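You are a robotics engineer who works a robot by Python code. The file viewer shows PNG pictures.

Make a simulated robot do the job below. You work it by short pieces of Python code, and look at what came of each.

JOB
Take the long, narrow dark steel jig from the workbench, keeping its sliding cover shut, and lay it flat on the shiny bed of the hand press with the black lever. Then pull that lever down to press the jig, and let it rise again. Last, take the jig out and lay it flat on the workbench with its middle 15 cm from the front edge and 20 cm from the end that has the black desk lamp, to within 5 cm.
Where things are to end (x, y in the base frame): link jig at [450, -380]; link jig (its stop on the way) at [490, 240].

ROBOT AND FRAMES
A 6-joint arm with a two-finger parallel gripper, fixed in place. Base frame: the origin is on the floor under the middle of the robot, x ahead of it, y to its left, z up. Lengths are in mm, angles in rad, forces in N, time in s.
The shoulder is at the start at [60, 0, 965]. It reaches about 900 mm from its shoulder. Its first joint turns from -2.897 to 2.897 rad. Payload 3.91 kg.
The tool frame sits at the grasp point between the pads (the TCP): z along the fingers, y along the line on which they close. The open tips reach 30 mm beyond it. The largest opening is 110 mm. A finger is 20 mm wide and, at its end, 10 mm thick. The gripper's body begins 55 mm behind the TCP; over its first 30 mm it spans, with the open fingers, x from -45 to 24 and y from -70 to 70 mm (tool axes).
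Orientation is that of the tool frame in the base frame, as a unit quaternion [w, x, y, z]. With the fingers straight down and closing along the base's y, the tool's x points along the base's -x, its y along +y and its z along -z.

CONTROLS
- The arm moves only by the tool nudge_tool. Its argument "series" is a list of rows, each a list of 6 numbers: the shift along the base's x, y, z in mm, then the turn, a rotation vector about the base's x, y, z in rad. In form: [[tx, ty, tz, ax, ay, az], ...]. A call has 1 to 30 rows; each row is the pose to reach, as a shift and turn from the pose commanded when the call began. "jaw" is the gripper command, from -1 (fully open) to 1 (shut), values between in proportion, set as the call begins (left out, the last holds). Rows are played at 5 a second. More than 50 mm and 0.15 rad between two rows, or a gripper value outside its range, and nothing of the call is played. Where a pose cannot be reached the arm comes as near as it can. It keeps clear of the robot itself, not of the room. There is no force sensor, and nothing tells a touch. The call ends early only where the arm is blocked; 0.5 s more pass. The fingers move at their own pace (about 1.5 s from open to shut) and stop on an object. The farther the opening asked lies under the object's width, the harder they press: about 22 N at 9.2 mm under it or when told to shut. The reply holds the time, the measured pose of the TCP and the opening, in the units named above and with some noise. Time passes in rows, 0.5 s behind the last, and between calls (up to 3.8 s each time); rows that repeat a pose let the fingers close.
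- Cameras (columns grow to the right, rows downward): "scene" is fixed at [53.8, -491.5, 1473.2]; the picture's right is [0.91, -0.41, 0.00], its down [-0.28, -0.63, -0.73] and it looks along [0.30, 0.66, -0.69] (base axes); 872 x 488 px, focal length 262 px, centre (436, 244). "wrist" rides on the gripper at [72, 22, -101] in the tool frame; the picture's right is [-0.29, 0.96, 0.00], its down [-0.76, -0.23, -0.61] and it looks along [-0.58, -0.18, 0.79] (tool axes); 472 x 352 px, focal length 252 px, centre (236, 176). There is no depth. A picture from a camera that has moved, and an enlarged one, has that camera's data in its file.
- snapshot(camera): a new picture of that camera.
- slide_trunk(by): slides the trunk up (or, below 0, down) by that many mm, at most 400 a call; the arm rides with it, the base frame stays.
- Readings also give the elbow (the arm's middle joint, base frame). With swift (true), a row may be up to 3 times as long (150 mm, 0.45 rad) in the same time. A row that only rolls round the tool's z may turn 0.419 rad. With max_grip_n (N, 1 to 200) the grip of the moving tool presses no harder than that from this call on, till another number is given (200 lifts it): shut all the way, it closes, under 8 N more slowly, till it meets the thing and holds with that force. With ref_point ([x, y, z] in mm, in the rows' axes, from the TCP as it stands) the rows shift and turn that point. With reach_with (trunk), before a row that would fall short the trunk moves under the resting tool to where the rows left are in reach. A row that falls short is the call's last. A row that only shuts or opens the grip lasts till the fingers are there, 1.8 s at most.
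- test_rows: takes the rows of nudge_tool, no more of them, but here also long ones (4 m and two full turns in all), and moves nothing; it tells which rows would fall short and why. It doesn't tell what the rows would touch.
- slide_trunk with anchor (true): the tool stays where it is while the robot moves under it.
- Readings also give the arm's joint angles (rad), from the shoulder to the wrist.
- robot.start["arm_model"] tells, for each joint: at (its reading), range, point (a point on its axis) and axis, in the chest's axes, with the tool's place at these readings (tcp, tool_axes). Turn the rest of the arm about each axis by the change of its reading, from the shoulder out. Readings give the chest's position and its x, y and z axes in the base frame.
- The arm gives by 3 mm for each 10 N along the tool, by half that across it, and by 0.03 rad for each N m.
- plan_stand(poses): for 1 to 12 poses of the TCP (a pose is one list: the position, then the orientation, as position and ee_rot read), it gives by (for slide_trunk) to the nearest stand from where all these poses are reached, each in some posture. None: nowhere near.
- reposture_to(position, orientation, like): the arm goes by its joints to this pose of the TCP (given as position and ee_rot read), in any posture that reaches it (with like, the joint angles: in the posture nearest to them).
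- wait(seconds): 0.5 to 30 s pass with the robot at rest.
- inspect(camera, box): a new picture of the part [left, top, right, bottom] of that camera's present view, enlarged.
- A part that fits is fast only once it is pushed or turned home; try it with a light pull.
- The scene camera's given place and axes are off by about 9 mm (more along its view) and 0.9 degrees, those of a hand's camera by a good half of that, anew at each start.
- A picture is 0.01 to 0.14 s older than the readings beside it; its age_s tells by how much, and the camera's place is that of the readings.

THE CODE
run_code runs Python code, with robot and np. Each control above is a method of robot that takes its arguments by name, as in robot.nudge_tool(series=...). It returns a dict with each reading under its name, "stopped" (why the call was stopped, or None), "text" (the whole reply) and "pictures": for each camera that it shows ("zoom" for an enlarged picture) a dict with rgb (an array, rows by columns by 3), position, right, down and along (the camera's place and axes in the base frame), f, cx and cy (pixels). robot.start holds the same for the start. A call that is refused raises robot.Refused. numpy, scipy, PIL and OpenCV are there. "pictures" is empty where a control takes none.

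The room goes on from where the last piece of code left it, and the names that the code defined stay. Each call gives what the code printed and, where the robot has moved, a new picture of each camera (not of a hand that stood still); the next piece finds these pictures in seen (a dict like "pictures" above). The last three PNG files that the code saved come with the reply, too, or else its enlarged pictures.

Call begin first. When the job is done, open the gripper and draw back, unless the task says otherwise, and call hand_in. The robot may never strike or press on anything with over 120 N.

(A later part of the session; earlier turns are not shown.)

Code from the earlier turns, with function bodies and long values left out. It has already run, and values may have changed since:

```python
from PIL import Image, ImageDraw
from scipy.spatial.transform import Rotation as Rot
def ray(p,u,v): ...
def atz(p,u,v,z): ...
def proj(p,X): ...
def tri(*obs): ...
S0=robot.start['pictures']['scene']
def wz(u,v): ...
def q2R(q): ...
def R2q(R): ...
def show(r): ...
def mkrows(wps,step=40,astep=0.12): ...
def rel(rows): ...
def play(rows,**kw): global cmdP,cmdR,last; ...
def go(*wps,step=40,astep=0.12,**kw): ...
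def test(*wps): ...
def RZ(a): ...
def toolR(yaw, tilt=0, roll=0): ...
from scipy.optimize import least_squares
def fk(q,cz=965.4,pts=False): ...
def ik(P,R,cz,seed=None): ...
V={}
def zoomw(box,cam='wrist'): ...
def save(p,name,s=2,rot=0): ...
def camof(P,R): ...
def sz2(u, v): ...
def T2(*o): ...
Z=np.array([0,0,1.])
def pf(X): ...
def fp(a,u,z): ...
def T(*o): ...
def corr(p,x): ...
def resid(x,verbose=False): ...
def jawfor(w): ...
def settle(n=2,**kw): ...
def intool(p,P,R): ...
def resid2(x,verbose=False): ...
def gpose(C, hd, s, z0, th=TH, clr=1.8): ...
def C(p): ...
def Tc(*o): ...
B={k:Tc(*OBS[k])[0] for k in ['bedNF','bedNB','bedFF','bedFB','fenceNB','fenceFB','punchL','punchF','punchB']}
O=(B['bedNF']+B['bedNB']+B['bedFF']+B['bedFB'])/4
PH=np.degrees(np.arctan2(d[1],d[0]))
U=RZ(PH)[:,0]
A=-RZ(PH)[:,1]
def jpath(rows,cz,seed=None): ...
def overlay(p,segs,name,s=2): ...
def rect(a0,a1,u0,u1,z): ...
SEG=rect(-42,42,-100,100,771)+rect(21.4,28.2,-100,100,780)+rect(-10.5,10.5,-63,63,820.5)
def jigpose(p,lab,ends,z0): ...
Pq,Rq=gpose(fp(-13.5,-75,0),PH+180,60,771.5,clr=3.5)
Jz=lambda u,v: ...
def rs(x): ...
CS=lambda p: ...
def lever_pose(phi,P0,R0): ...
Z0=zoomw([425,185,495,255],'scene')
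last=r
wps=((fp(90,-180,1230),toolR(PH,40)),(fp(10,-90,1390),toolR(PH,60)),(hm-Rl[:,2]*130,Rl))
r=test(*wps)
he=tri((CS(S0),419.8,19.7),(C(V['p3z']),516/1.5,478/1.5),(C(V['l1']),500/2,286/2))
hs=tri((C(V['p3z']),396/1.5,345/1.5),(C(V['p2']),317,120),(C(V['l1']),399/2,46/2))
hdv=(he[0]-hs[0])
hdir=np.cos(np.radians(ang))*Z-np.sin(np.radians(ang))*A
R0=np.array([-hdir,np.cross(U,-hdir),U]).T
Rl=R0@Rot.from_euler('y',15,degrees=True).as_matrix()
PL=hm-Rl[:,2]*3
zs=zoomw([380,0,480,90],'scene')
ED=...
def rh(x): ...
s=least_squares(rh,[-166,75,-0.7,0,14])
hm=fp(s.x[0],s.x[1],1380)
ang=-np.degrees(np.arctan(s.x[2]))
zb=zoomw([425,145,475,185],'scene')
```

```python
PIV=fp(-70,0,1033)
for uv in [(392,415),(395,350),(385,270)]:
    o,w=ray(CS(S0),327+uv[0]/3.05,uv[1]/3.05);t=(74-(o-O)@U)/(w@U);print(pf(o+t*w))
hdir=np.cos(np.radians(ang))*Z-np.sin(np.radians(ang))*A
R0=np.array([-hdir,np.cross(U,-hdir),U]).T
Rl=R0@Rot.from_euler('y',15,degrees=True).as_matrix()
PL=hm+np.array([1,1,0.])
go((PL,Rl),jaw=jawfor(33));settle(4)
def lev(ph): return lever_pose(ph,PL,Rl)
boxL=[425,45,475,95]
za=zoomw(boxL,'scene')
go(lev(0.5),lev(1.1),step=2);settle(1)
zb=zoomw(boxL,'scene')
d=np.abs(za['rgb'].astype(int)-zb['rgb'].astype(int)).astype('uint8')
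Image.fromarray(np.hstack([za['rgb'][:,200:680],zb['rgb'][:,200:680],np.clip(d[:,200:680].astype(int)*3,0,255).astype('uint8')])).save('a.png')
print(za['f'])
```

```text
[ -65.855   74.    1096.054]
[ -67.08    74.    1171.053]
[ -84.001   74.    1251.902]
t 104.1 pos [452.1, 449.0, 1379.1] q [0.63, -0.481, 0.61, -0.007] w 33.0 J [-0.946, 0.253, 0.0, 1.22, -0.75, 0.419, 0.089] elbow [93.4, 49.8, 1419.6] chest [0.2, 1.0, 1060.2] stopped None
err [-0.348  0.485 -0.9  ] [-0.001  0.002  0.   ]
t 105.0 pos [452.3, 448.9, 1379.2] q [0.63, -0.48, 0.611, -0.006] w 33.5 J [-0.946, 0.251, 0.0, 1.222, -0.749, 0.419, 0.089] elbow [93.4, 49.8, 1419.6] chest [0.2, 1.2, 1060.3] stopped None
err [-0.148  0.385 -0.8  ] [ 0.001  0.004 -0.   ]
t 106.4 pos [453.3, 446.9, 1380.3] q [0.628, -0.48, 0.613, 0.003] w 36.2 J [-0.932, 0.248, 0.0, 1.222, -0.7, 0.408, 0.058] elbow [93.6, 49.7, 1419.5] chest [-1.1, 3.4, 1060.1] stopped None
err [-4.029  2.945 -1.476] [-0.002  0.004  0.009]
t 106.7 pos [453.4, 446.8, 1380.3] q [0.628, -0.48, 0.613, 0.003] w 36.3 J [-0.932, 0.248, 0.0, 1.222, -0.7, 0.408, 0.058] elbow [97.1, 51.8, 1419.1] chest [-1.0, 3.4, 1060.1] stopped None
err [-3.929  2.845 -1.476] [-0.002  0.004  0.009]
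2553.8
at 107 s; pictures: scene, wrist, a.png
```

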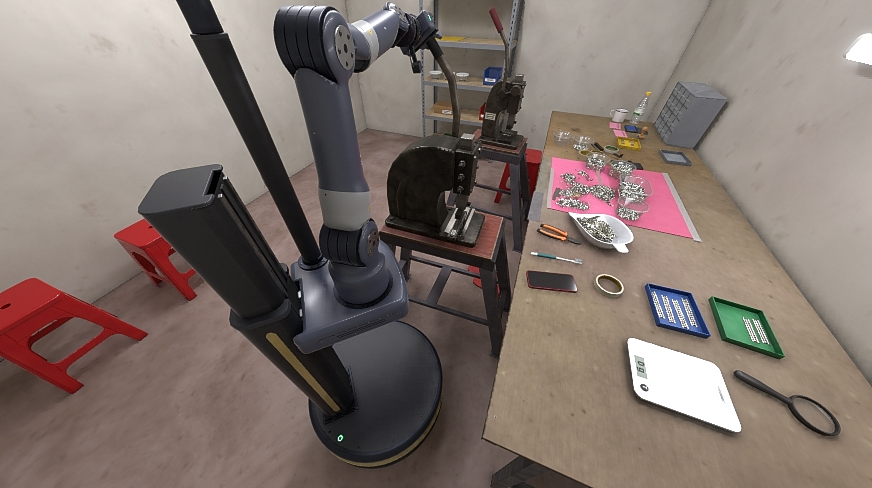

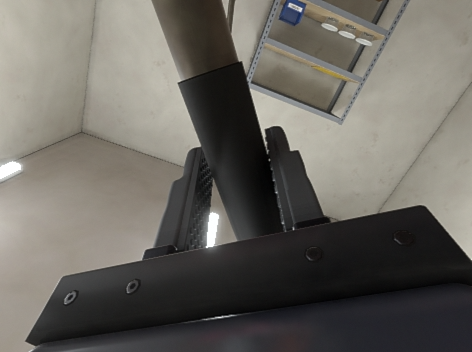

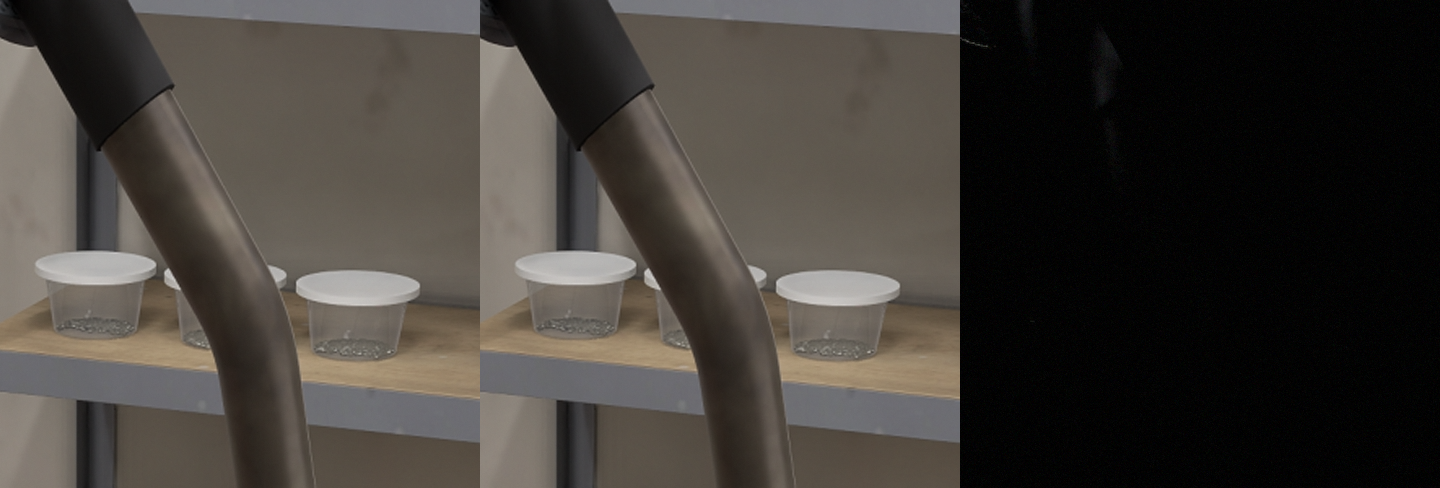

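```python
go(lev(0),step=3);settle(1)
go(lev(-0.5),lev(-1.1),step=2);settle(1)
zb=zoomw(boxL,'scene')
def diffshow(za,zb,name='a.png'):
    d=np.abs(za['rgb'].astype(int)-zb['rgb'].astype(int)).astype('uint8')
    Image.fromarray(np.hstack([za['rgb'][:,200:680],zb['rgb'][:,200:680],np.clip(d[:,200:680].astype(int)*3,0,255).astype('uint8')])).save(name)
diffshow(za,zb)
```

```text
t 107.6 pos [452.5, 448.1, 1378.8] q [0.632, -0.48, 0.609, -0.005] w 34.1 J [-0.944, 0.25, 0.0, 1.225, -0.756, 0.41, 0.098] elbow [95.3, 49.4, 1421.7] chest [1.6, 2.2, 1059.6] stopped None
err [ 0.052 -0.415 -1.2  ] [0.005 0.    0.003]
t 107.8 pos [452.5, 448.2, 1378.8] q [0.632, -0.48, 0.609, -0.005] w 33.9 J [-0.944, 0.25, 0.0, 1.225, -0.756, 0.41, 0.098] elbow [95.3, 49.4, 1421.7] chest [1.7, 2.1, 1059.6] stopped None
err [ 0.052 -0.315 -1.2  ] [0.005 0.    0.003]
t 109.2 pos [449.7, 451.4, 1379.6] q [0.634, -0.483, 0.604, -0.012] w 33.7 J [-0.96, 0.253, 0.0, 1.227, -0.813, 0.419, 0.136] elbow [95.1, 50.6, 1421.7] chest [-0.1, -0.0, 1058.7] stopped None
err [ 2.107 -1.65   1.504] [ 0.007 -0.001  0.002]
t 109.5 pos [449.5, 451.6, 1379.5] q [0.634, -0.483, 0.604, -0.012] w 33.7 J [-0.96, 0.253, 0.0, 1.227, -0.813, 0.419, 0.136] elbow [95.1, 50.6, 1421.7] chest [-0.1, -0.0, 1058.7] stopped None
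err [ 1.907 -1.45   1.404] [ 0.007 -0.001  0.002]
at 110 s; pictures: scene, wrist, a.png
```

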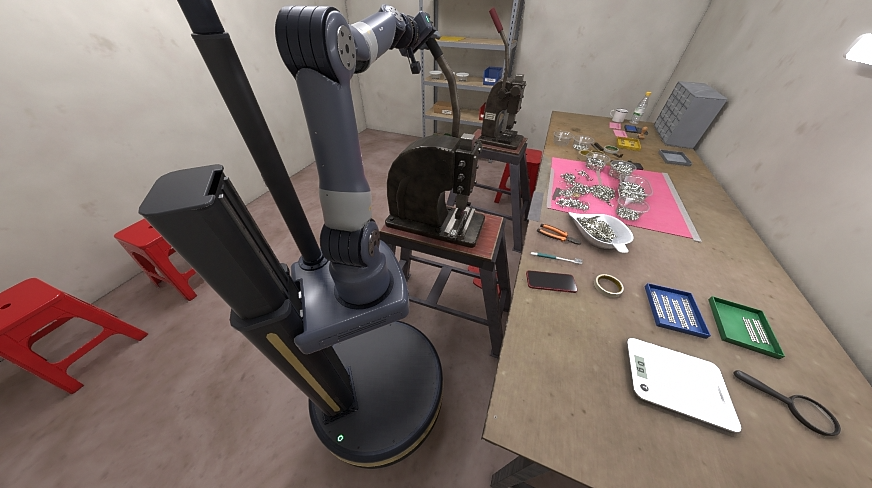

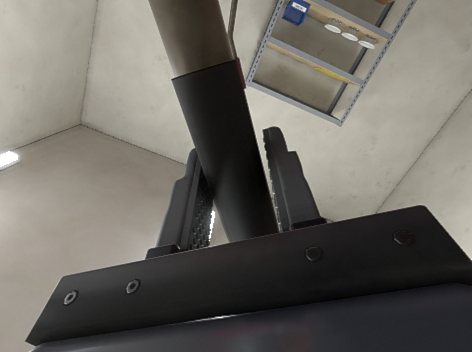

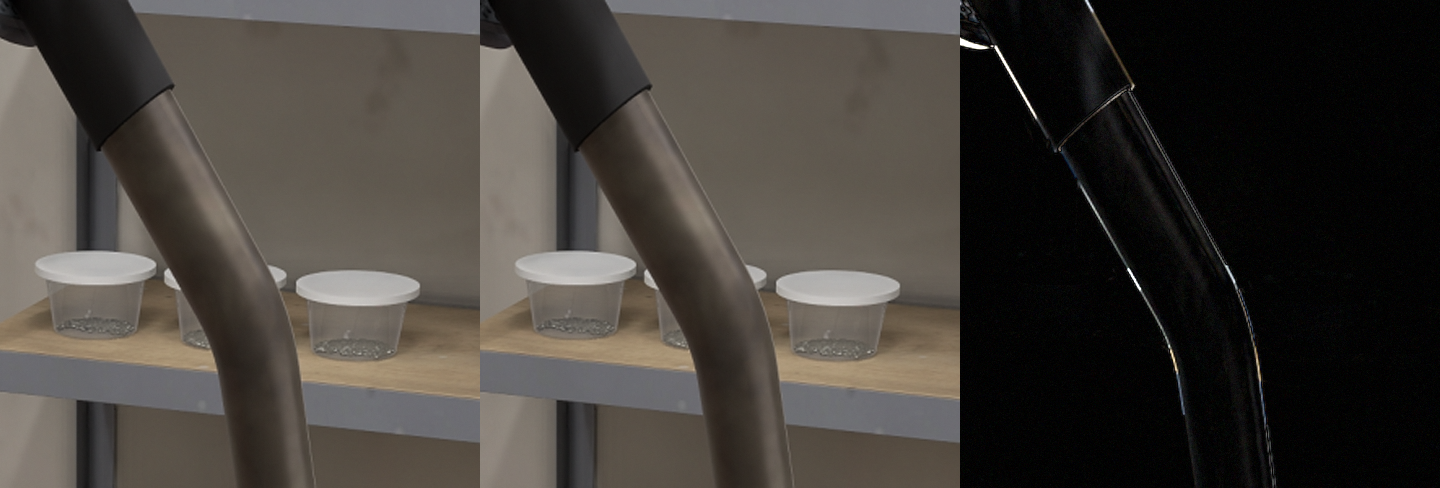

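```python
for cz in (975,1060,1146):
    print(cz);print(jpath([lev(ph) for ph in range(0,-101,-10)],cz))
boxB=[440,195,485,240]
ra=zoomw(boxB,'scene')
go(*[lev(ph) for ph in (-2,-3,-4,-5)],step=8);settle(1)
rb=zoomw(boxB,'scene');diffshow(ra,rb)
zb=zoomw(boxL,'scene');diffshow(za,zb,'b.png')
```

```text
975
[[-0.949  0.294  0.92  -0.5    0.633 -0.203  0.   ]
 [-1.107  0.315  0.98  -0.847  0.658 -0.033  0.   ]
 [-1.238  0.36   1.04  -1.142  0.71   0.104  0.   ]
 [-1.342  0.425  1.098 -1.382  0.778  0.204  0.   ]
 [-1.418  0.507  1.154 -1.577  0.853  0.275  0.   ]
 [-1.471  0.603  1.205 -1.738  0.932  0.323  0.   ]
 [-1.503  0.71   1.25  -1.876  1.012  0.354  0.   ]
 [-1.515  0.825  1.289 -1.999  1.094  0.371  0.   ]
 [-1.509  0.947  1.32  -2.113  1.178  0.373  0.   ]
 [-1.484  1.073  1.342 -2.224  1.263  0.362  0.   ]
 [-1.439  1.2    1.355 -2.338  1.349  0.333  0.   ]]
1060
[[-0.949  0.26   1.216 -0.77   0.419  0.107  0.   ]
 [-1.107  0.3    1.251 -1.176  0.519  0.36   0.   ]
 [-1.238  0.37   1.28  -1.445  0.641  0.49   0.   ]
 [-1.342  0.463  1.301 -1.632  0.763  0.551  0.   ]
 [-1.418  0.575  1.315 -1.772  0.878  0.575  0.   ]
 [-1.471  0.701  1.321 -1.885  0.984  0.578  0.   ]
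 [-1.503  0.837  1.318 -1.983  1.081  0.566  0.   ]
 [-1.516  0.979  1.308 -2.072  1.172  0.541  0.   ]
 [-1.509  1.124  1.289 -2.159  1.257  0.505  0.   ]
 [-1.484  1.269  1.264 -2.25   1.336  0.457  0.   ]
 [-1.439  1.411  1.231 -2.35   1.41   0.396  0.   ]]
1146
[[-0.949  0.288  1.44  -1.377  0.293  0.751  0.   ]
 [-1.107  0.346  1.454 -1.633  0.477  0.878  0.   ]
 [-1.238  0.437  1.455 -1.77   0.65   0.895  0.   ]
 [-1.342  0.555  1.442 -1.863  0.804  0.876  0.   ]
 [-1.418  0.692  1.416 -1.936  0.939  0.841  0.   ]
 [-1.471  0.842  1.377 -1.999  1.056  0.794  0.   ]
 [-1.503  1.     1.327 -2.058  1.156  0.738  0.   ]
 [-1.516  1.161  1.267 -2.118  1.243  0.672  0.   ]
 [-1.51   1.323  1.198 -2.185  1.318  0.598  0.   ]
 [-1.485  1.483  1.122 -2.262  1.381  0.514  0.   ]
 [-1.439  1.636  1.04  -2.354  1.434  0.421  0.   ]]
t 110.8 pos [432.4, 467.5, 1371.9] q [0.636, -0.494, 0.591, -0.039] w 33.6 J [-1.026, 0.267, 0.0, 1.237, -0.988, 0.464, 0.253] elbow [96.0, 59.4, 1416.2] chest [-0.0, 0.2, 1058.7] stopped None
err [ 1.784 -1.412  1.576] [ 0.009  0.004 -0.006]
t 111.0 pos [432.3, 467.6, 1371.9] q [0.636, -0.494, 0.591, -0.039] w 33.6 J [-1.026, 0.267, 0.0, 1.237, -0.988, 0.464, 0.253] elbow [96.0, 59.4, 1416.2] chest [-0.0, 0.2, 1058.7] stopped None
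err [ 1.684 -1.312  1.576] [ 0.009  0.004 -0.006]
at 111 s; pictures: scene, wrist, a.png, b.png
```

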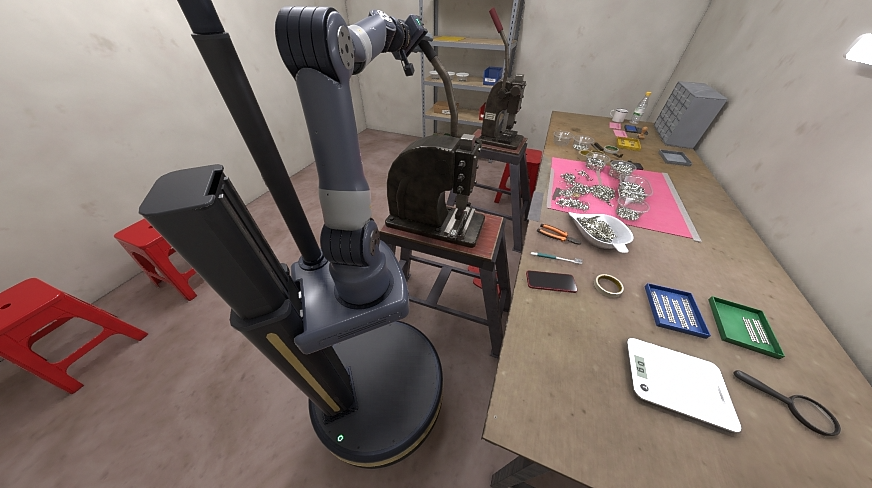

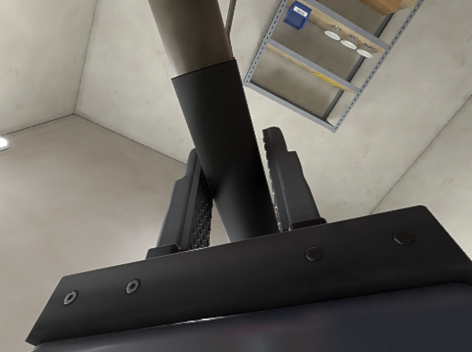

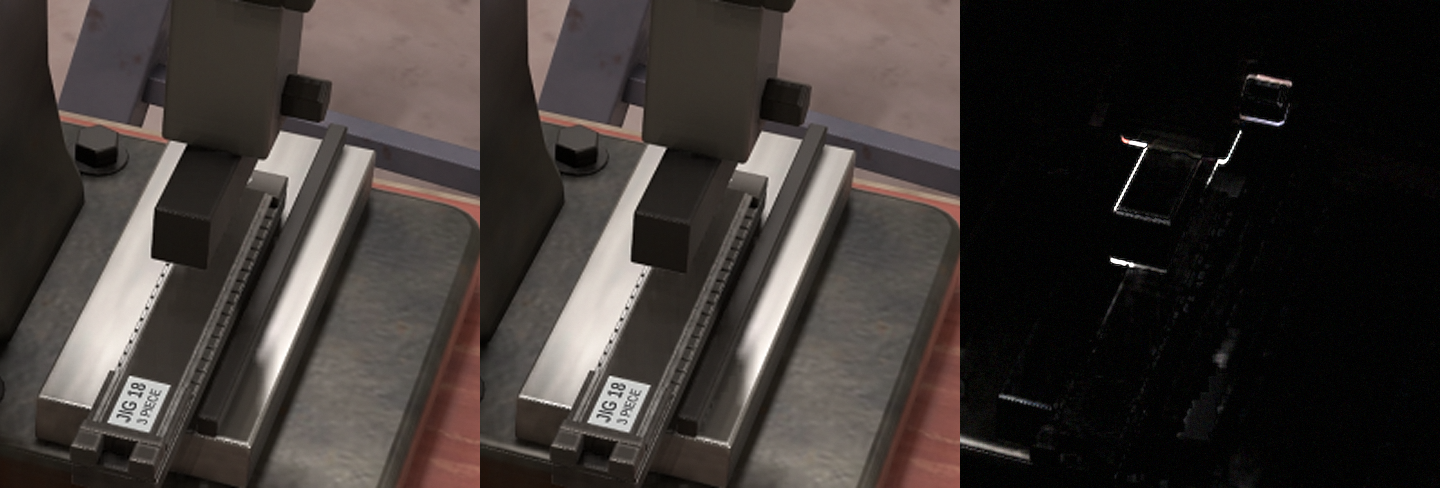

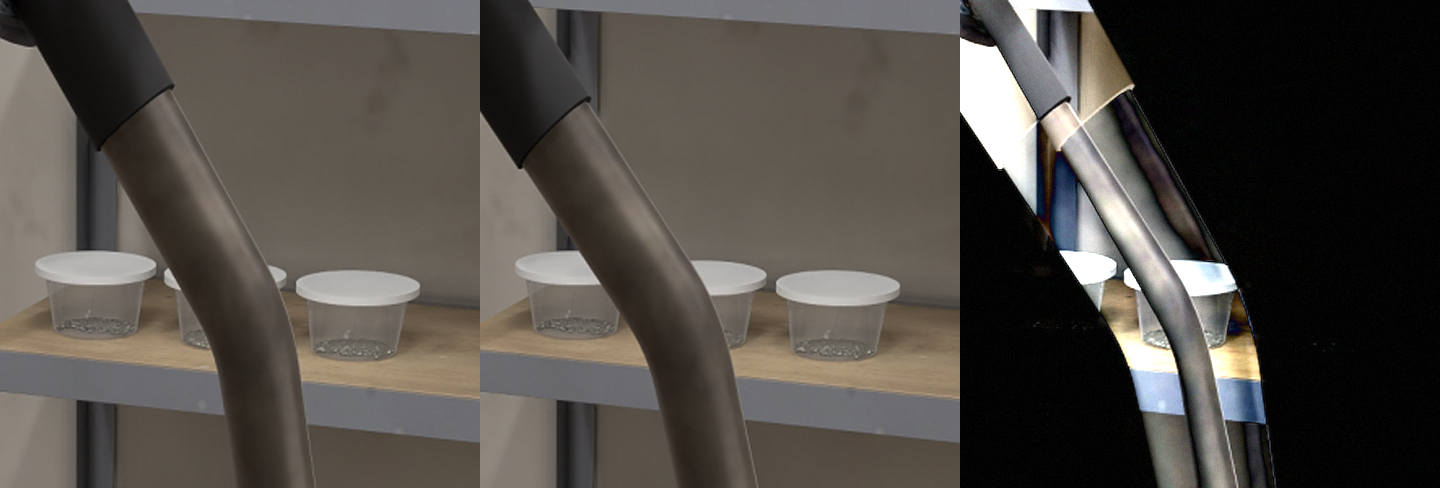

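```python
for uv in [(228,230),(240,170),(280,130),(340,105),(235,320)]:
    o,w=ray(CS(S0),*sz2(*uv));t=(-50-(o-O)@U)/(w@U);X=pf(o+t*w);print('body',X,np.hypot(X[0]+70,X[2]-1033))
for ph in (-30,-50,-70,-80):
    P,R=lev(ph);print(ph,'tcp',pf(P),'cam',pf(P+R@np.array([95,22,-101])),'wrist',pf(P-205*R[:,2]))
def report(ph):
    P=np.array(last['position']);r=pf(P)-pf(PIV);r0=pf(PL)-pf(PIV)
    act=np.degrees(np.arctan2(r[0],r[2])-np.arctan2(r0[0],r0[2]))
    print('phi',ph,'actual %.2f'%act,'lag mm %.1f'%(np.radians(act-ph)*359),'dR %.1f'%(np.hypot(r[0],r[2])-np.hypot(r0[0],r0[2])),'du %.1f'%(r[1]-r0[1]),'w',last['width'])
go(*[lev(ph) for ph in np.arange(-7,-21,-2.)],step=20);report(-19)
go(*[lev(ph) for ph in np.arange(-21,-36,-2.)],step=20);report(-35)
rb=zoomw(boxB,'scene');diffshow(ra,rb)
```

```text
body [-307.914  -50.     928.781] 259.7392402817995
body [-277.884  -50.    1023.975] 208.0794849924406
body [-215.181  -50.    1087.321] 155.01052580013905
body [-134.364  -50.    1129.588] 116.06894220082391
body [-316.449  -50.     768.5  ] 361.52123393777634
-30 tcp [-326.525   75.347 1285.576] cam [-273.954  -46.799 1240.559] wrist [-375.705 -122.668 1305.486]
-50 tcp [-397.441   75.347 1182.608] cam [-332.643  -46.799 1158.286] wrist [-450.465 -122.668 1184.496]
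-70 tcp [-428.862   75.347 1061.594] cam [-359.654  -46.799 1060.901] wrist [-479.335 -122.668 1045.233]
-80 tcp [-428.376   75.347  998.844] cam [-360.098  -46.799 1010.179] wrist [-475.24  -122.668  973.967]
t 112.9 pos [373.9, 519.8, 1331.2] q [0.642, -0.543, 0.525, -0.132] w 33.6 J [-1.223, 0.349, 0.0, 1.285, -1.422, 0.623, 0.483] elbow [93.5, 91.1, 1412.6] chest [-0.5, 0.2, 1058.7] stopped None
err [ 0.185 -2.274  1.317] [0.004 0.003 0.   ]
phi -19 actual -18.66 lag mm 2.1 dR 0.1 du -1.5 w 33.6
t 114.8 pos [319.9, 572.8, 1263.3] q [0.639, -0.584, 0.441, -0.238] w 33.3 J [-1.384, 0.506, 0.0, 1.316, -1.709, 0.826, 0.571] elbow [89.2, 148.8, 1394.4] chest [-0.9, 2.3, 1060.4] stopped None
err [0.217 0.245 1.042] [ 0.005 -0.003 -0.001]
phi -35 actual -34.87 lag mm 0.8 dR 0.7 du 0.3 w 33.3
at 115 s; pictures: scene, wrist, a.png
```

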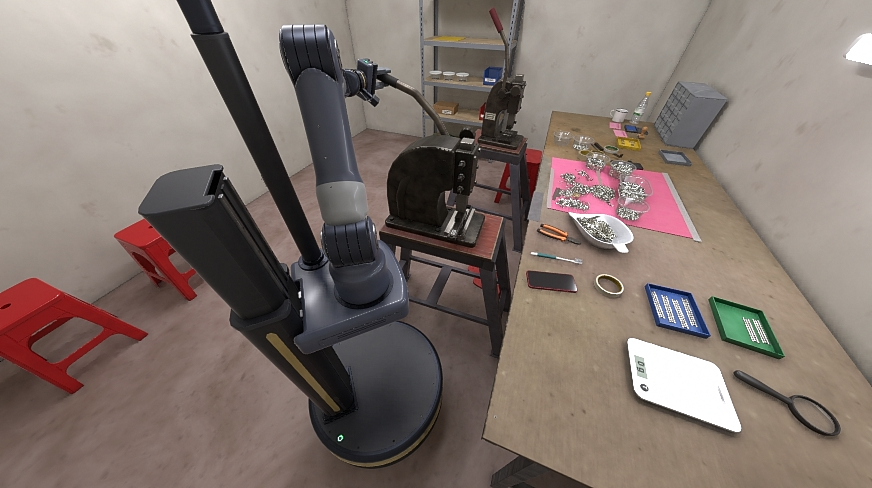

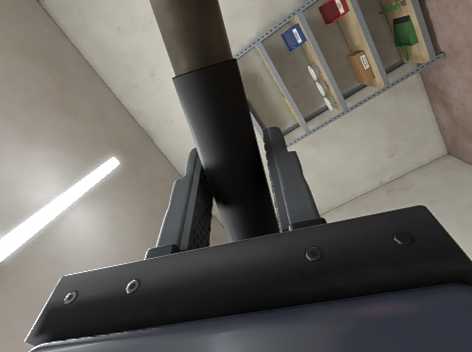

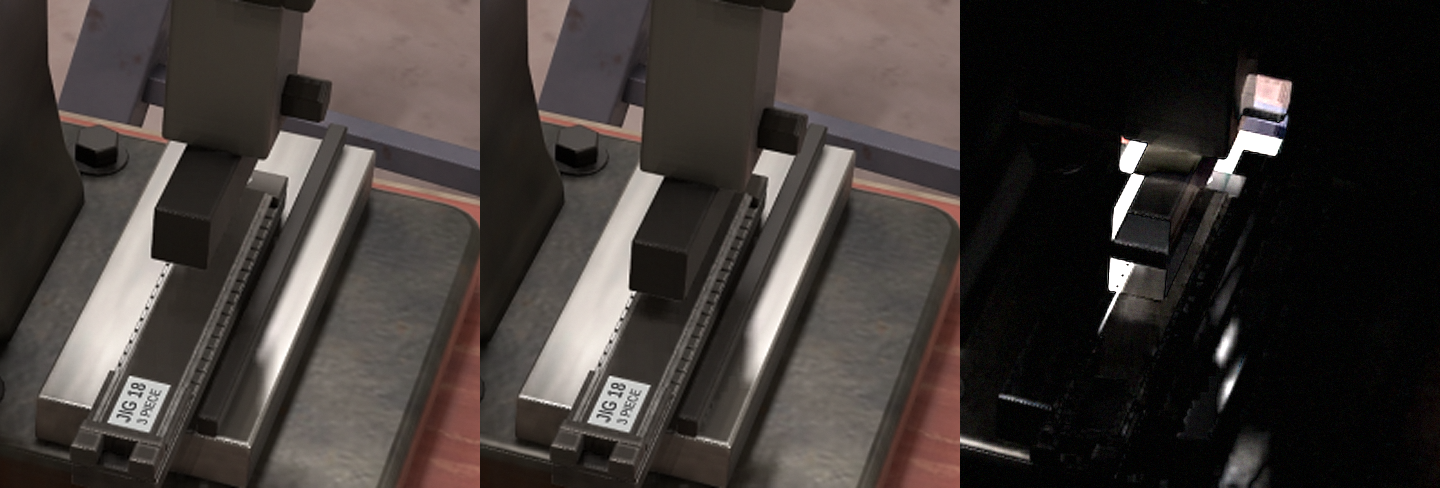

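```python
import cv2
def ramdrop():
    rb=zoomw(boxB,'scene')
    g0=cv2.cvtColor(ra['rgb'],cv2.COLOR_RGB2GRAY);g1=cv2.cvtColor(rb['rgb'],cv2.COLOR_RGB2GRAY)
    t=g0[195:250,345:400]
    m=cv2.matchTemplate(g1[180:380,325:420],t,cv2.TM_CCOEFF_NORMED);_,sc,_,(x,y)=cv2.minMaxLoc(m)
    X=B['punchB'];c=CS(ra);k=(proj(c,X-Z*30)-proj(c,X))[1]/30
    return (y+180-195)/k,sc,rb
print(ramdrop()[:2])
go(*[lev(ph) for ph in np.arange(-37,-50,-2.)],step=20);report(-49);print(ramdrop()[:2])
go(*[lev(ph) for ph in np.arange(-51,-60,-2.)],step=20);report(-59)
d,sc,rb=ramdrop();print(d,sc);diffshow(ra,rb)
```

```text
(np.float64(15.034822899079018), 0.993529200553894)
t 116.7 pos [284.9, 604.2, 1191.2] q [0.624, -0.612, 0.363, -0.324] w 33.4 J [-1.468, 0.675, 0.0, 1.332, -1.878, 0.977, 0.583] elbow [78.5, 201.9, 1363.3] chest [-1.1, 2.5, 1060.4] stopped None
err [-0.281 -0.59   2.901] [ 0.005  0.001 -0.001]
phi -49 actual -48.57 lag mm 2.7 dR 1.1 du -0.6 w 33.4
(np.float64(21.14271970182987), 0.9934822916984558)
t 118.1 pos [268.3, 619.6, 1131.4] q [-0.609, 0.625, -0.302, 0.384] w 33.6 J [-1.503, 0.812, 0.0, 1.33, -1.977, 1.079, 0.576] elbow [75.5, 243.4, 1332.7] chest [-1.1, 2.8, 1060.4] stopped None
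err [-0.781 -0.232  1.857] [ 0.007 -0.002 -0.001]
phi -59 actual -58.73 lag mm 1.7 dR 0.9 du -0.7 w 33.6
25.84110185779206 0.9950055480003357
at 118 s; pictures: scene, wrist, a.png
```

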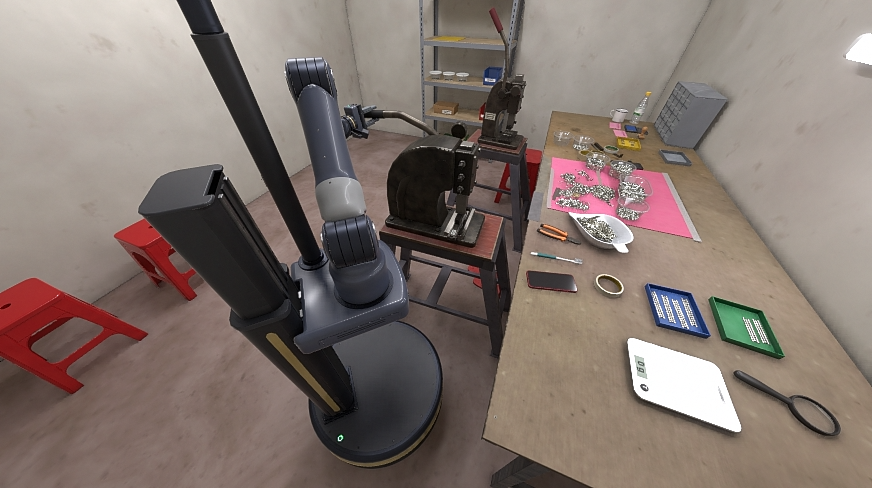

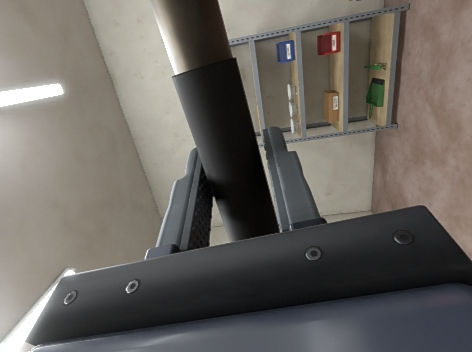

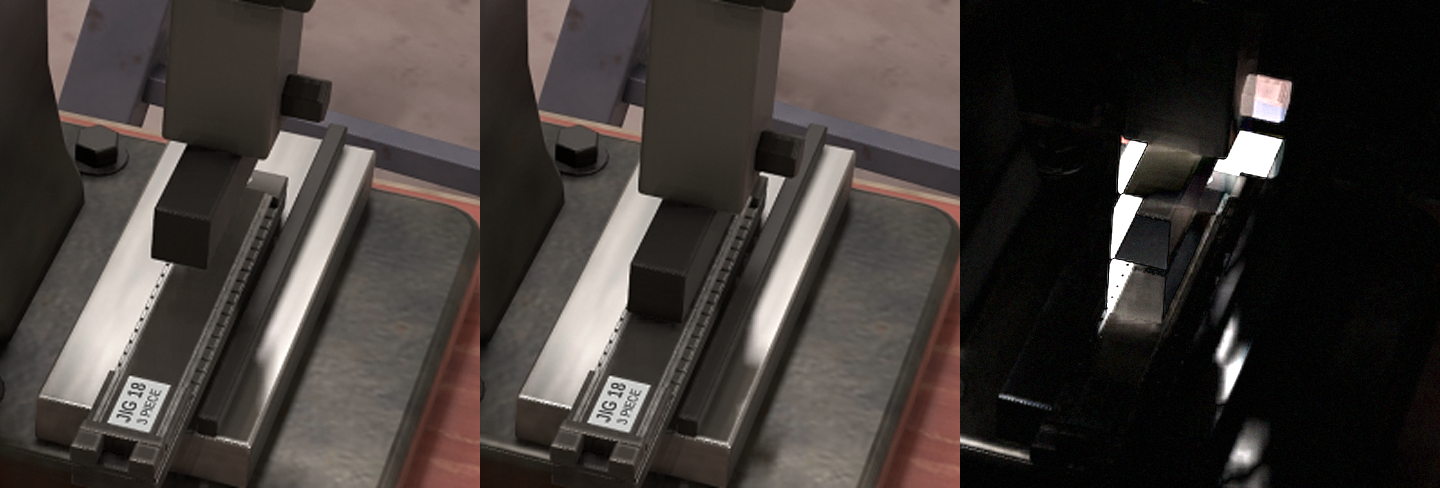

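```python
def lag(ph):
    P=np.array(last['position']);r=pf(P)-pf(PIV);r0=pf(PL)-pf(PIV)
    act=np.degrees(np.arctan2(r[0],r[2])-np.arctan2(r0[0],r0[2]));return np.radians(act-ph)*359
import io,contextlib
for ph in np.arange(-60,-76,-0.8):
    with contextlib.redirect_stdout(io.StringIO()): r=go(lev(ph),step=20)
    d,sc,rb=ramdrop();print('%.1f lag %.1f w %.1f ram %.1f'%(ph,lag(ph),last['width'],d),last['chest position'],r['stopped'])
    if lag(ph)>5.5 or last['width']>36 or r['stopped']: break
PHI=ph
diffshow(ra,rb)
```

```text
-60.0 lag 1.9 w 33.7 ram 26.3 [-1.3, 2.7, 1060.4] None
-60.8 lag 0.9 w 33.6 ram 26.3 [-1.3, 2.7, 1060.4] None
-61.6 lag 1.9 w 33.6 ram 26.8 [-1.3, 2.7, 1060.4] None
-62.4 lag 2.1 w 33.6 ram 26.8 [-1.3, 2.6, 1060.4] None
-63.2 lag 2.8 w 33.6 ram 27.3 [-1.3, 2.7, 1060.4] None
-64.0 lag 1.8 w 33.6 ram 27.7 [-1.2, 2.7, 1060.4] None
-64.8 lag 1.8 w 33.7 ram 27.7 [-1.2, 2.5, 1060.4] None
-65.6 lag 1.6 w 33.7 ram 28.2 [-1.2, 2.6, 1060.4] None
-66.4 lag 1.0 w 33.7 ram 28.2 [-1.2, 2.6, 1060.4] None
-67.2 lag 2.9 w 33.5 ram 28.7 [-1.2, 2.5, 1060.4] None
-68.0 lag 0.3 w 33.6 ram 30.1 [-1.2, 2.6, 1060.4] None
-68.8 lag 2.5 w 33.6 ram 30.5 [-1.2, 2.6, 1060.4] None
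-69.6 lag 2.4 w 33.8 ram 30.5 [-1.3, 2.7, 1060.4] None
-70.4 lag 4.8 w 34.7 ram 31.0 [-1.4, 2.2, 1060.5] None
-71.2 lag 5.2 w 36.3 ram 31.0 [-0.3, 0.7, 1060.0] None
at 127 s; pictures: scene, wrist, a.png
```

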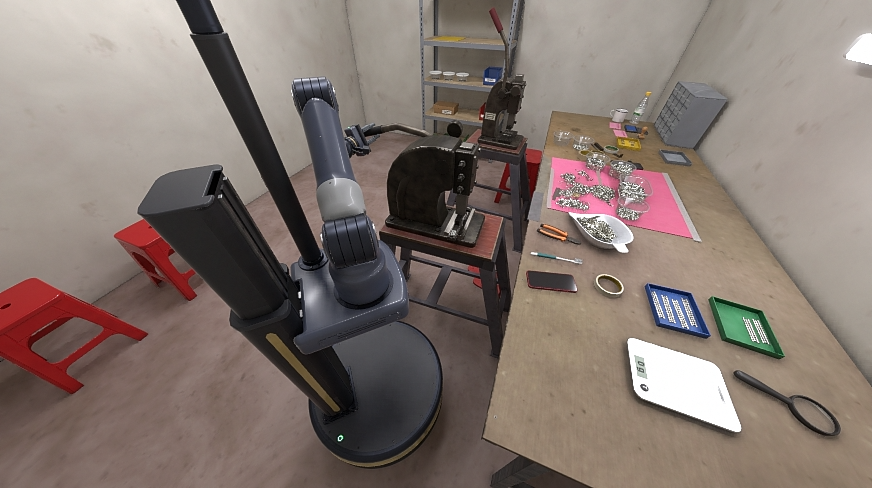

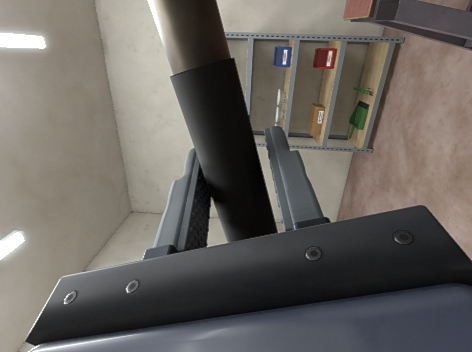

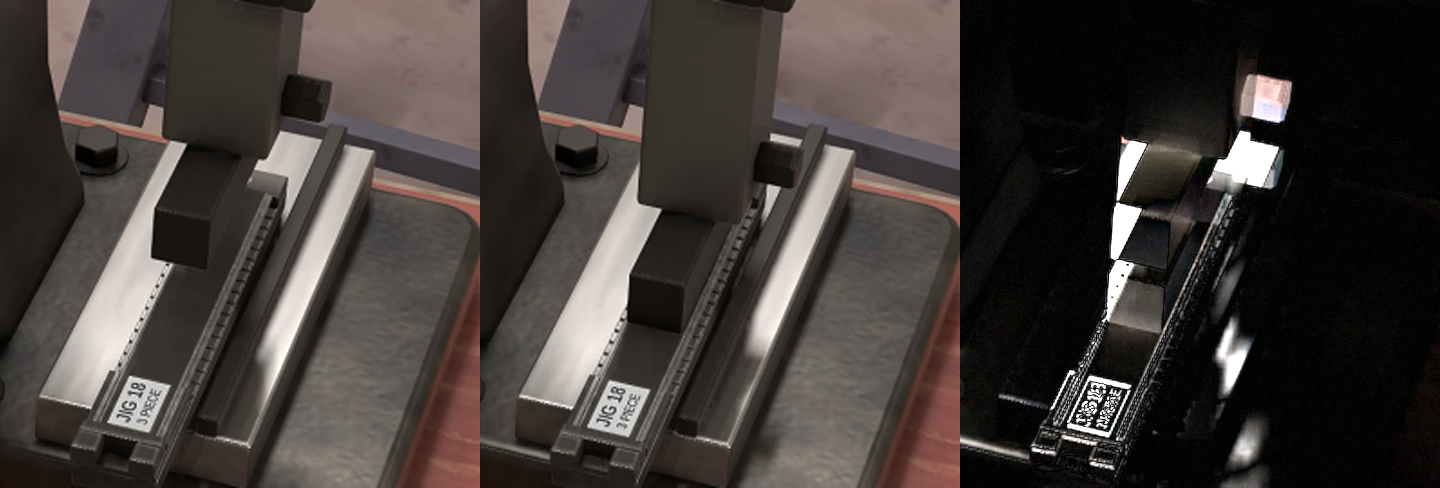

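```python
for ph in (-71.7,-72.2,-72.7):
    with contextlib.redirect_stdout(io.StringIO()): r=go(lev(ph),step=20)
    PHI=ph
    d,sc,rb=ramdrop();print('%.1f lag %.1f w %.1f ram %.1f'%(ph,lag(ph),last['width'],d),last['chest position'],r['stopped'])
    if lag(ph)>8.5 or last['width']>42 or r['stopped']: break
r=robot.wait(seconds=1.5);last=r
d,sc,rb=ramdrop();print('%.1f lag %.1f w %.1f ram %.1f'%(ph,lag(ph),last['width'],d))
diffshow(ra,rb)
```

```text
-71.7 lag 7.6 w 36.3 ram 31.0 [-0.3, 0.6, 1060.0] None
-72.2 lag 10.3 w 37.4 ram 31.0 [-0.3, 0.3, 1060.0] None
-72.2 lag 10.4 w 37.0 ram 31.0
at 129 s; pictures: scene, wrist, a.png
```

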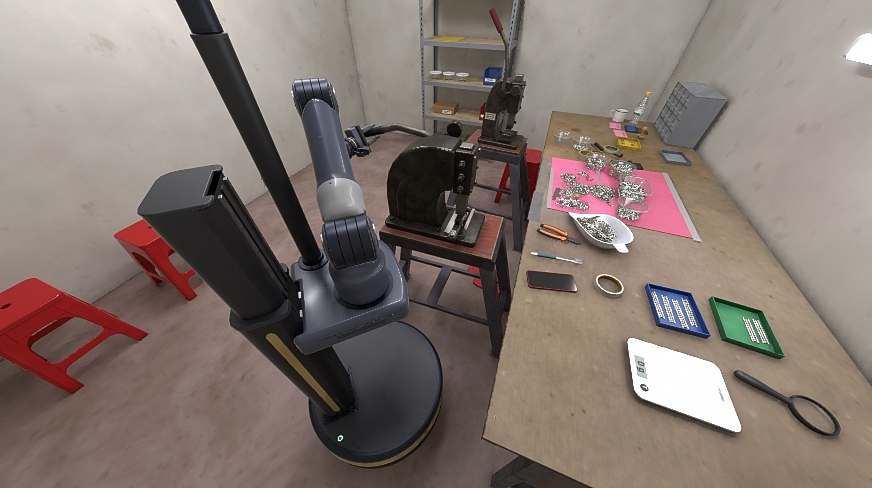

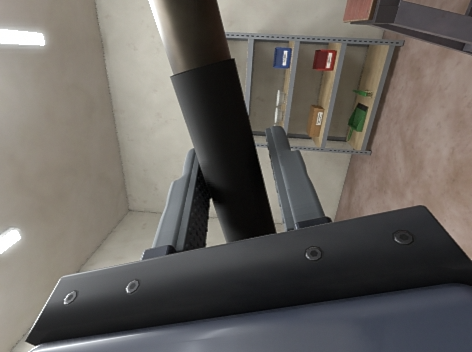

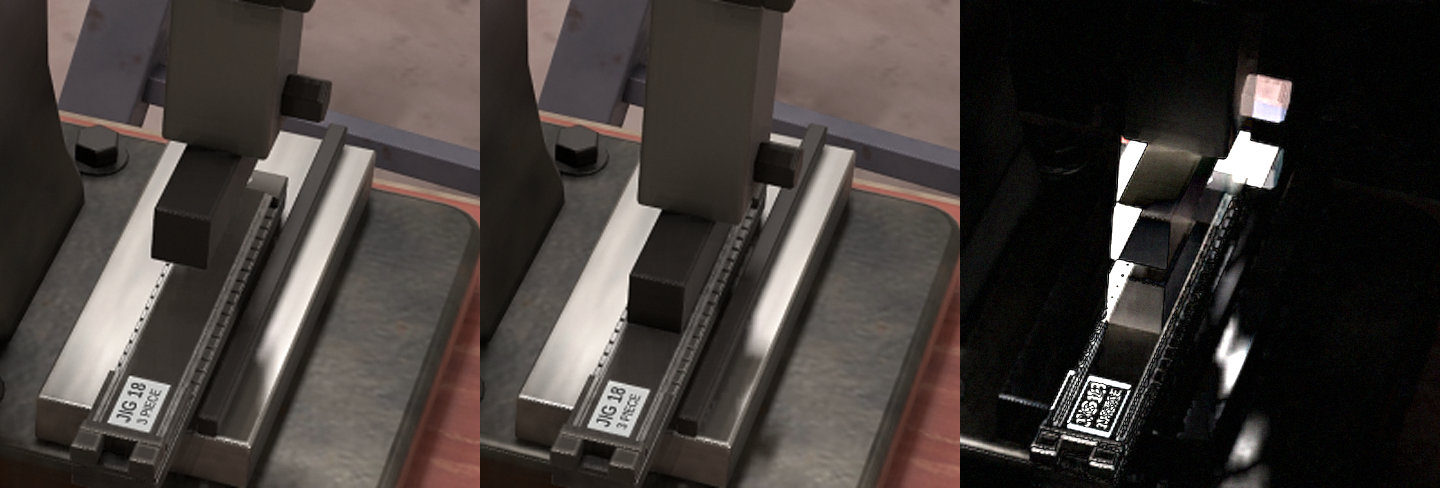

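```python
go(*[lev(ph) for ph in np.arange(-71,-30,2.)],step=20);report(-31);print(ramdrop()[:2])
go(*[lev(ph) for ph in list(np.arange(-29,-2,2.))+[-2,-1,-0.5,0]],step=20);report(0)
settle(4,jaw=jawfor(80))
d,sc,rb=ramdrop();print(d,sc);diffshow(ra,rb)
go((PL-Rl[:,2]*130,Rl),step=20)
zb=zoomw(boxL,'scene');diffshow(za,zb,'b.png')
```

```text
t 133.9 pos [332.5, 561.2, 1284.2] q [0.64, -0.576, 0.462, -0.212] w 34.4 J [-1.347, 0.461, 0.0, 1.309, -1.649, 0.77, 0.553] elbow [86.9, 130.1, 1399.1] chest [0.0, 1.2, 1059.9] stopped None
err [0.637 0.025 3.139] [ 0.002 -0.002  0.001]
phi -31 actual -30.59 lag mm 2.6 dR 1.8 du 0.5 w 34.4
(np.float64(13.15547003669414), 0.9963406920433044)
t 137.9 pos [452.8, 447.5, 1379.3] q [0.629, -0.483, 0.609, -0.009] w 33.5 J [-0.948, 0.253, 0.0, 1.218, -0.761, 0.424, 0.096] elbow [97.7, 49.4, 1422.0] chest [0.2, 1.9, 1060.0] stopped None
err [ 0.352 -1.015 -0.7  ] [-0.007  0.     0.001]
phi 0 actual 0.12 lag mm 0.7 dR -0.9 du -0.5 w 33.5
t 139.6 pos [453.3, 447.0, 1378.9] q [0.631, -0.479, 0.61, -0.008] w 79.6 J [-0.948, 0.253, 0.0, 1.223, -0.771, 0.417, 0.108] elbow [95.2, 47.7, 1418.6] chest [0.3, 1.8, 1060.1] stopped None
err [ 0.852 -1.515 -1.1  ] [ 0.001  0.    -0.003]
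0.0 0.9996158480644226
t 141.6 pos [352.0, 368.1, 1406.8] q [0.631, -0.48, 0.609, -0.008] w 79.6 J [-1.075, -0.073, 0.0, 1.473, -0.848, 0.562, 0.176] elbow [32.2, -48.9, 1423.5] chest [0.1, 1.5, 1060.1] stopped None
err [ 0.401 -2.788  0.272] [-0.    -0.001 -0.001]
at 142 s; pictures: scene, wrist, a.png, b.png
```

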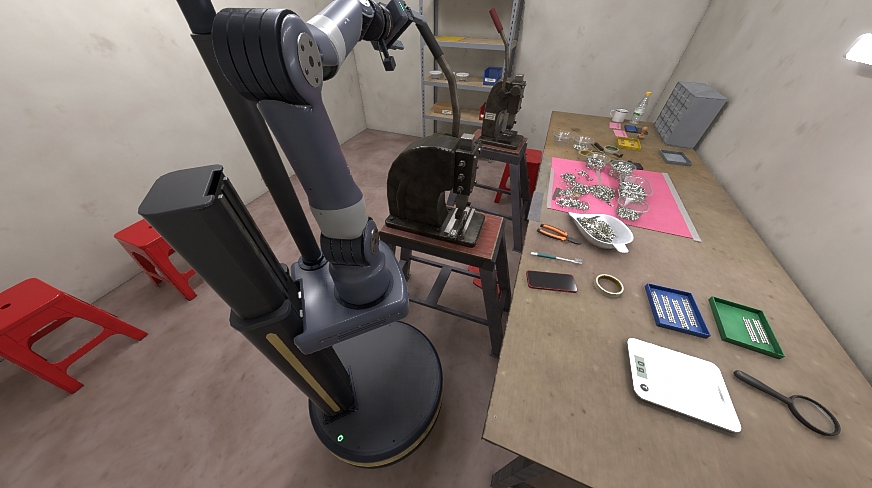

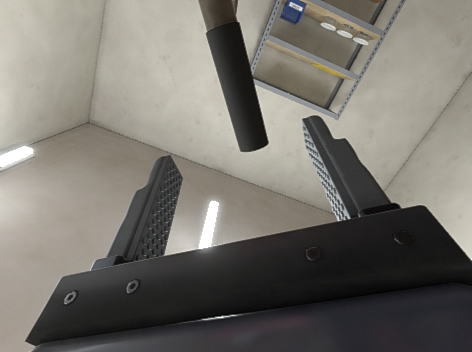

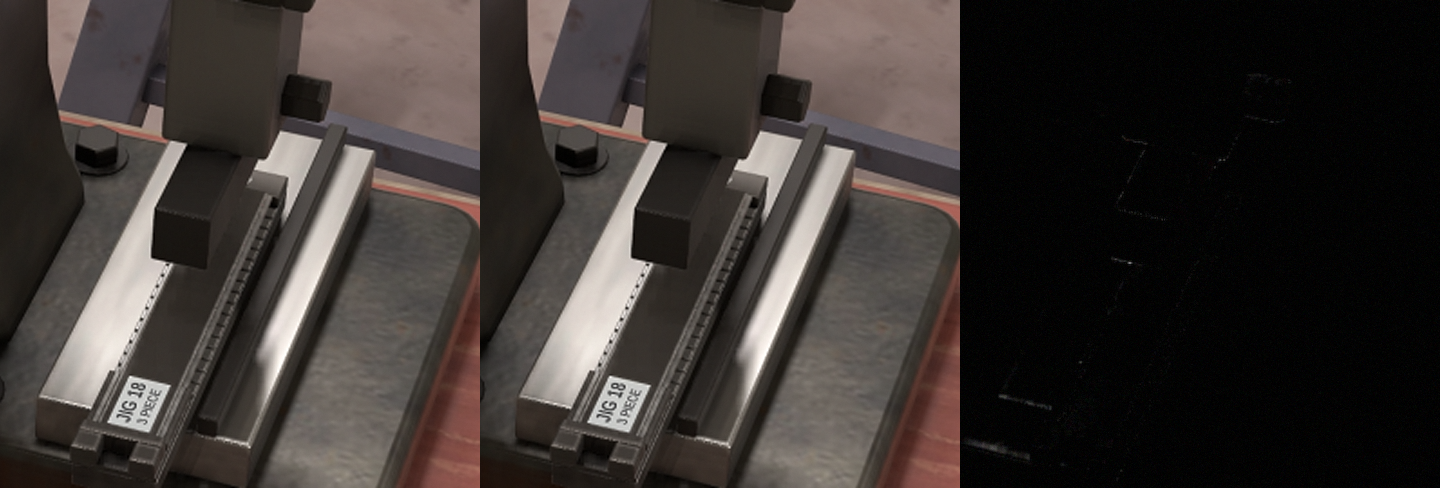

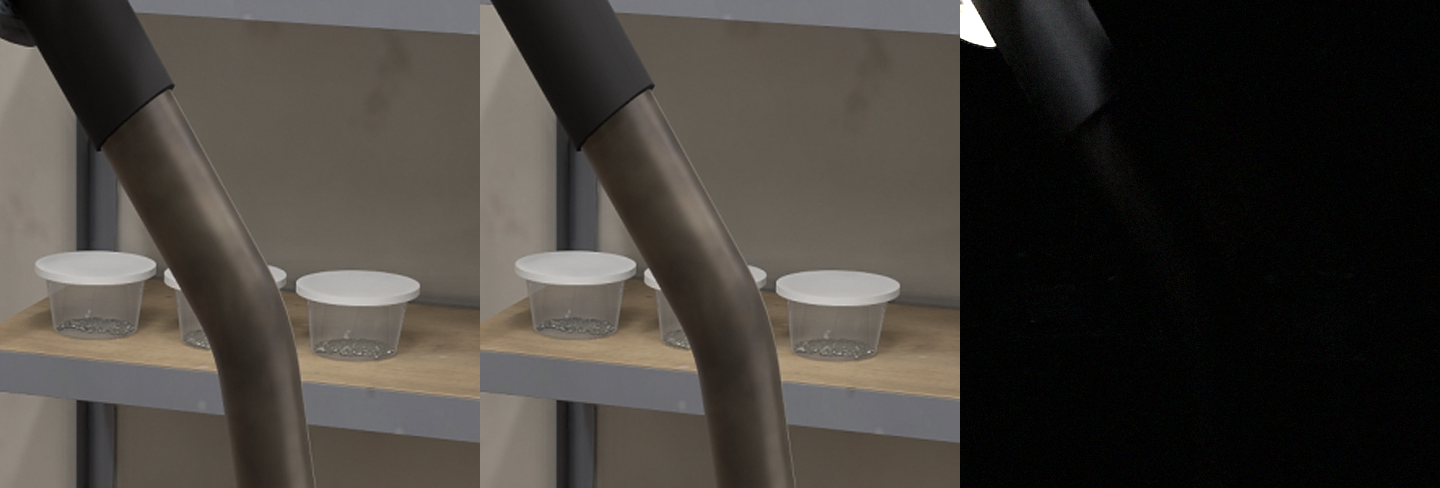

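```python
wps=((fp(10,-90,1390),toolR(PH,60)),(fp(90,-180,1230),toolR(PH,40)),(fp(90,-210,1080),toolR(PH,25)))
r=test(*wps)
assert 'every row' in r['text']
go(*wps,step=30,astep=0.1)
r=robot.slide_trunk(by=-85,anchor=True);last=r;show(r)
go((fp(20,-230,930),Rq),(fp(0,-160,850),Rq),step=20,jaw=jawfor(48))
V['e1']=zoomw([160,80,330,235]);overlay(V['e1'],SEG,'a.png')
```

```text
every row is in reach
t 146.5 pos [444.5, 63.4, 1079.9] q [0.199, -0.391, 0.895, 0.086] w 79.6 J [0.003, 0.161, 0.0, 1.81, 0.405, 0.908, -1.037] elbow [89.5, -0.1, 1423.5] chest [0.8, 1.2, 1060.5] stopped None
err [-0.11 -1.93 -0.1 ] [-0.001 -0.002  0.004]
t 148.3 pos [445.7, 61.8, 1079.3] q [0.199, -0.391, 0.894, 0.086] w 79.6 J [0.005, 0.075, 0.0, 1.634, 0.347, 1.148, -0.927] elbow [56.1, -0.8, 1340.5] chest [-0.3, -0.1, 976.9] stopped None
t 152.3 pos [412.7, 162.7, 850.3] q [0.199, -0.391, 0.894, 0.086] w 47.1 J [-0.321, 0.438, 0.0, 2.04, 0.651, 0.34, -1.086] elbow [180.1, 40.6, 1319.4] chest [-0.1, 0.2, 977.0] stopped None
err [-0.281 -0.608  0.3  ] [-0.001 -0.002  0.005]
at 152 s; pictures: scene, wrist, a.png
```

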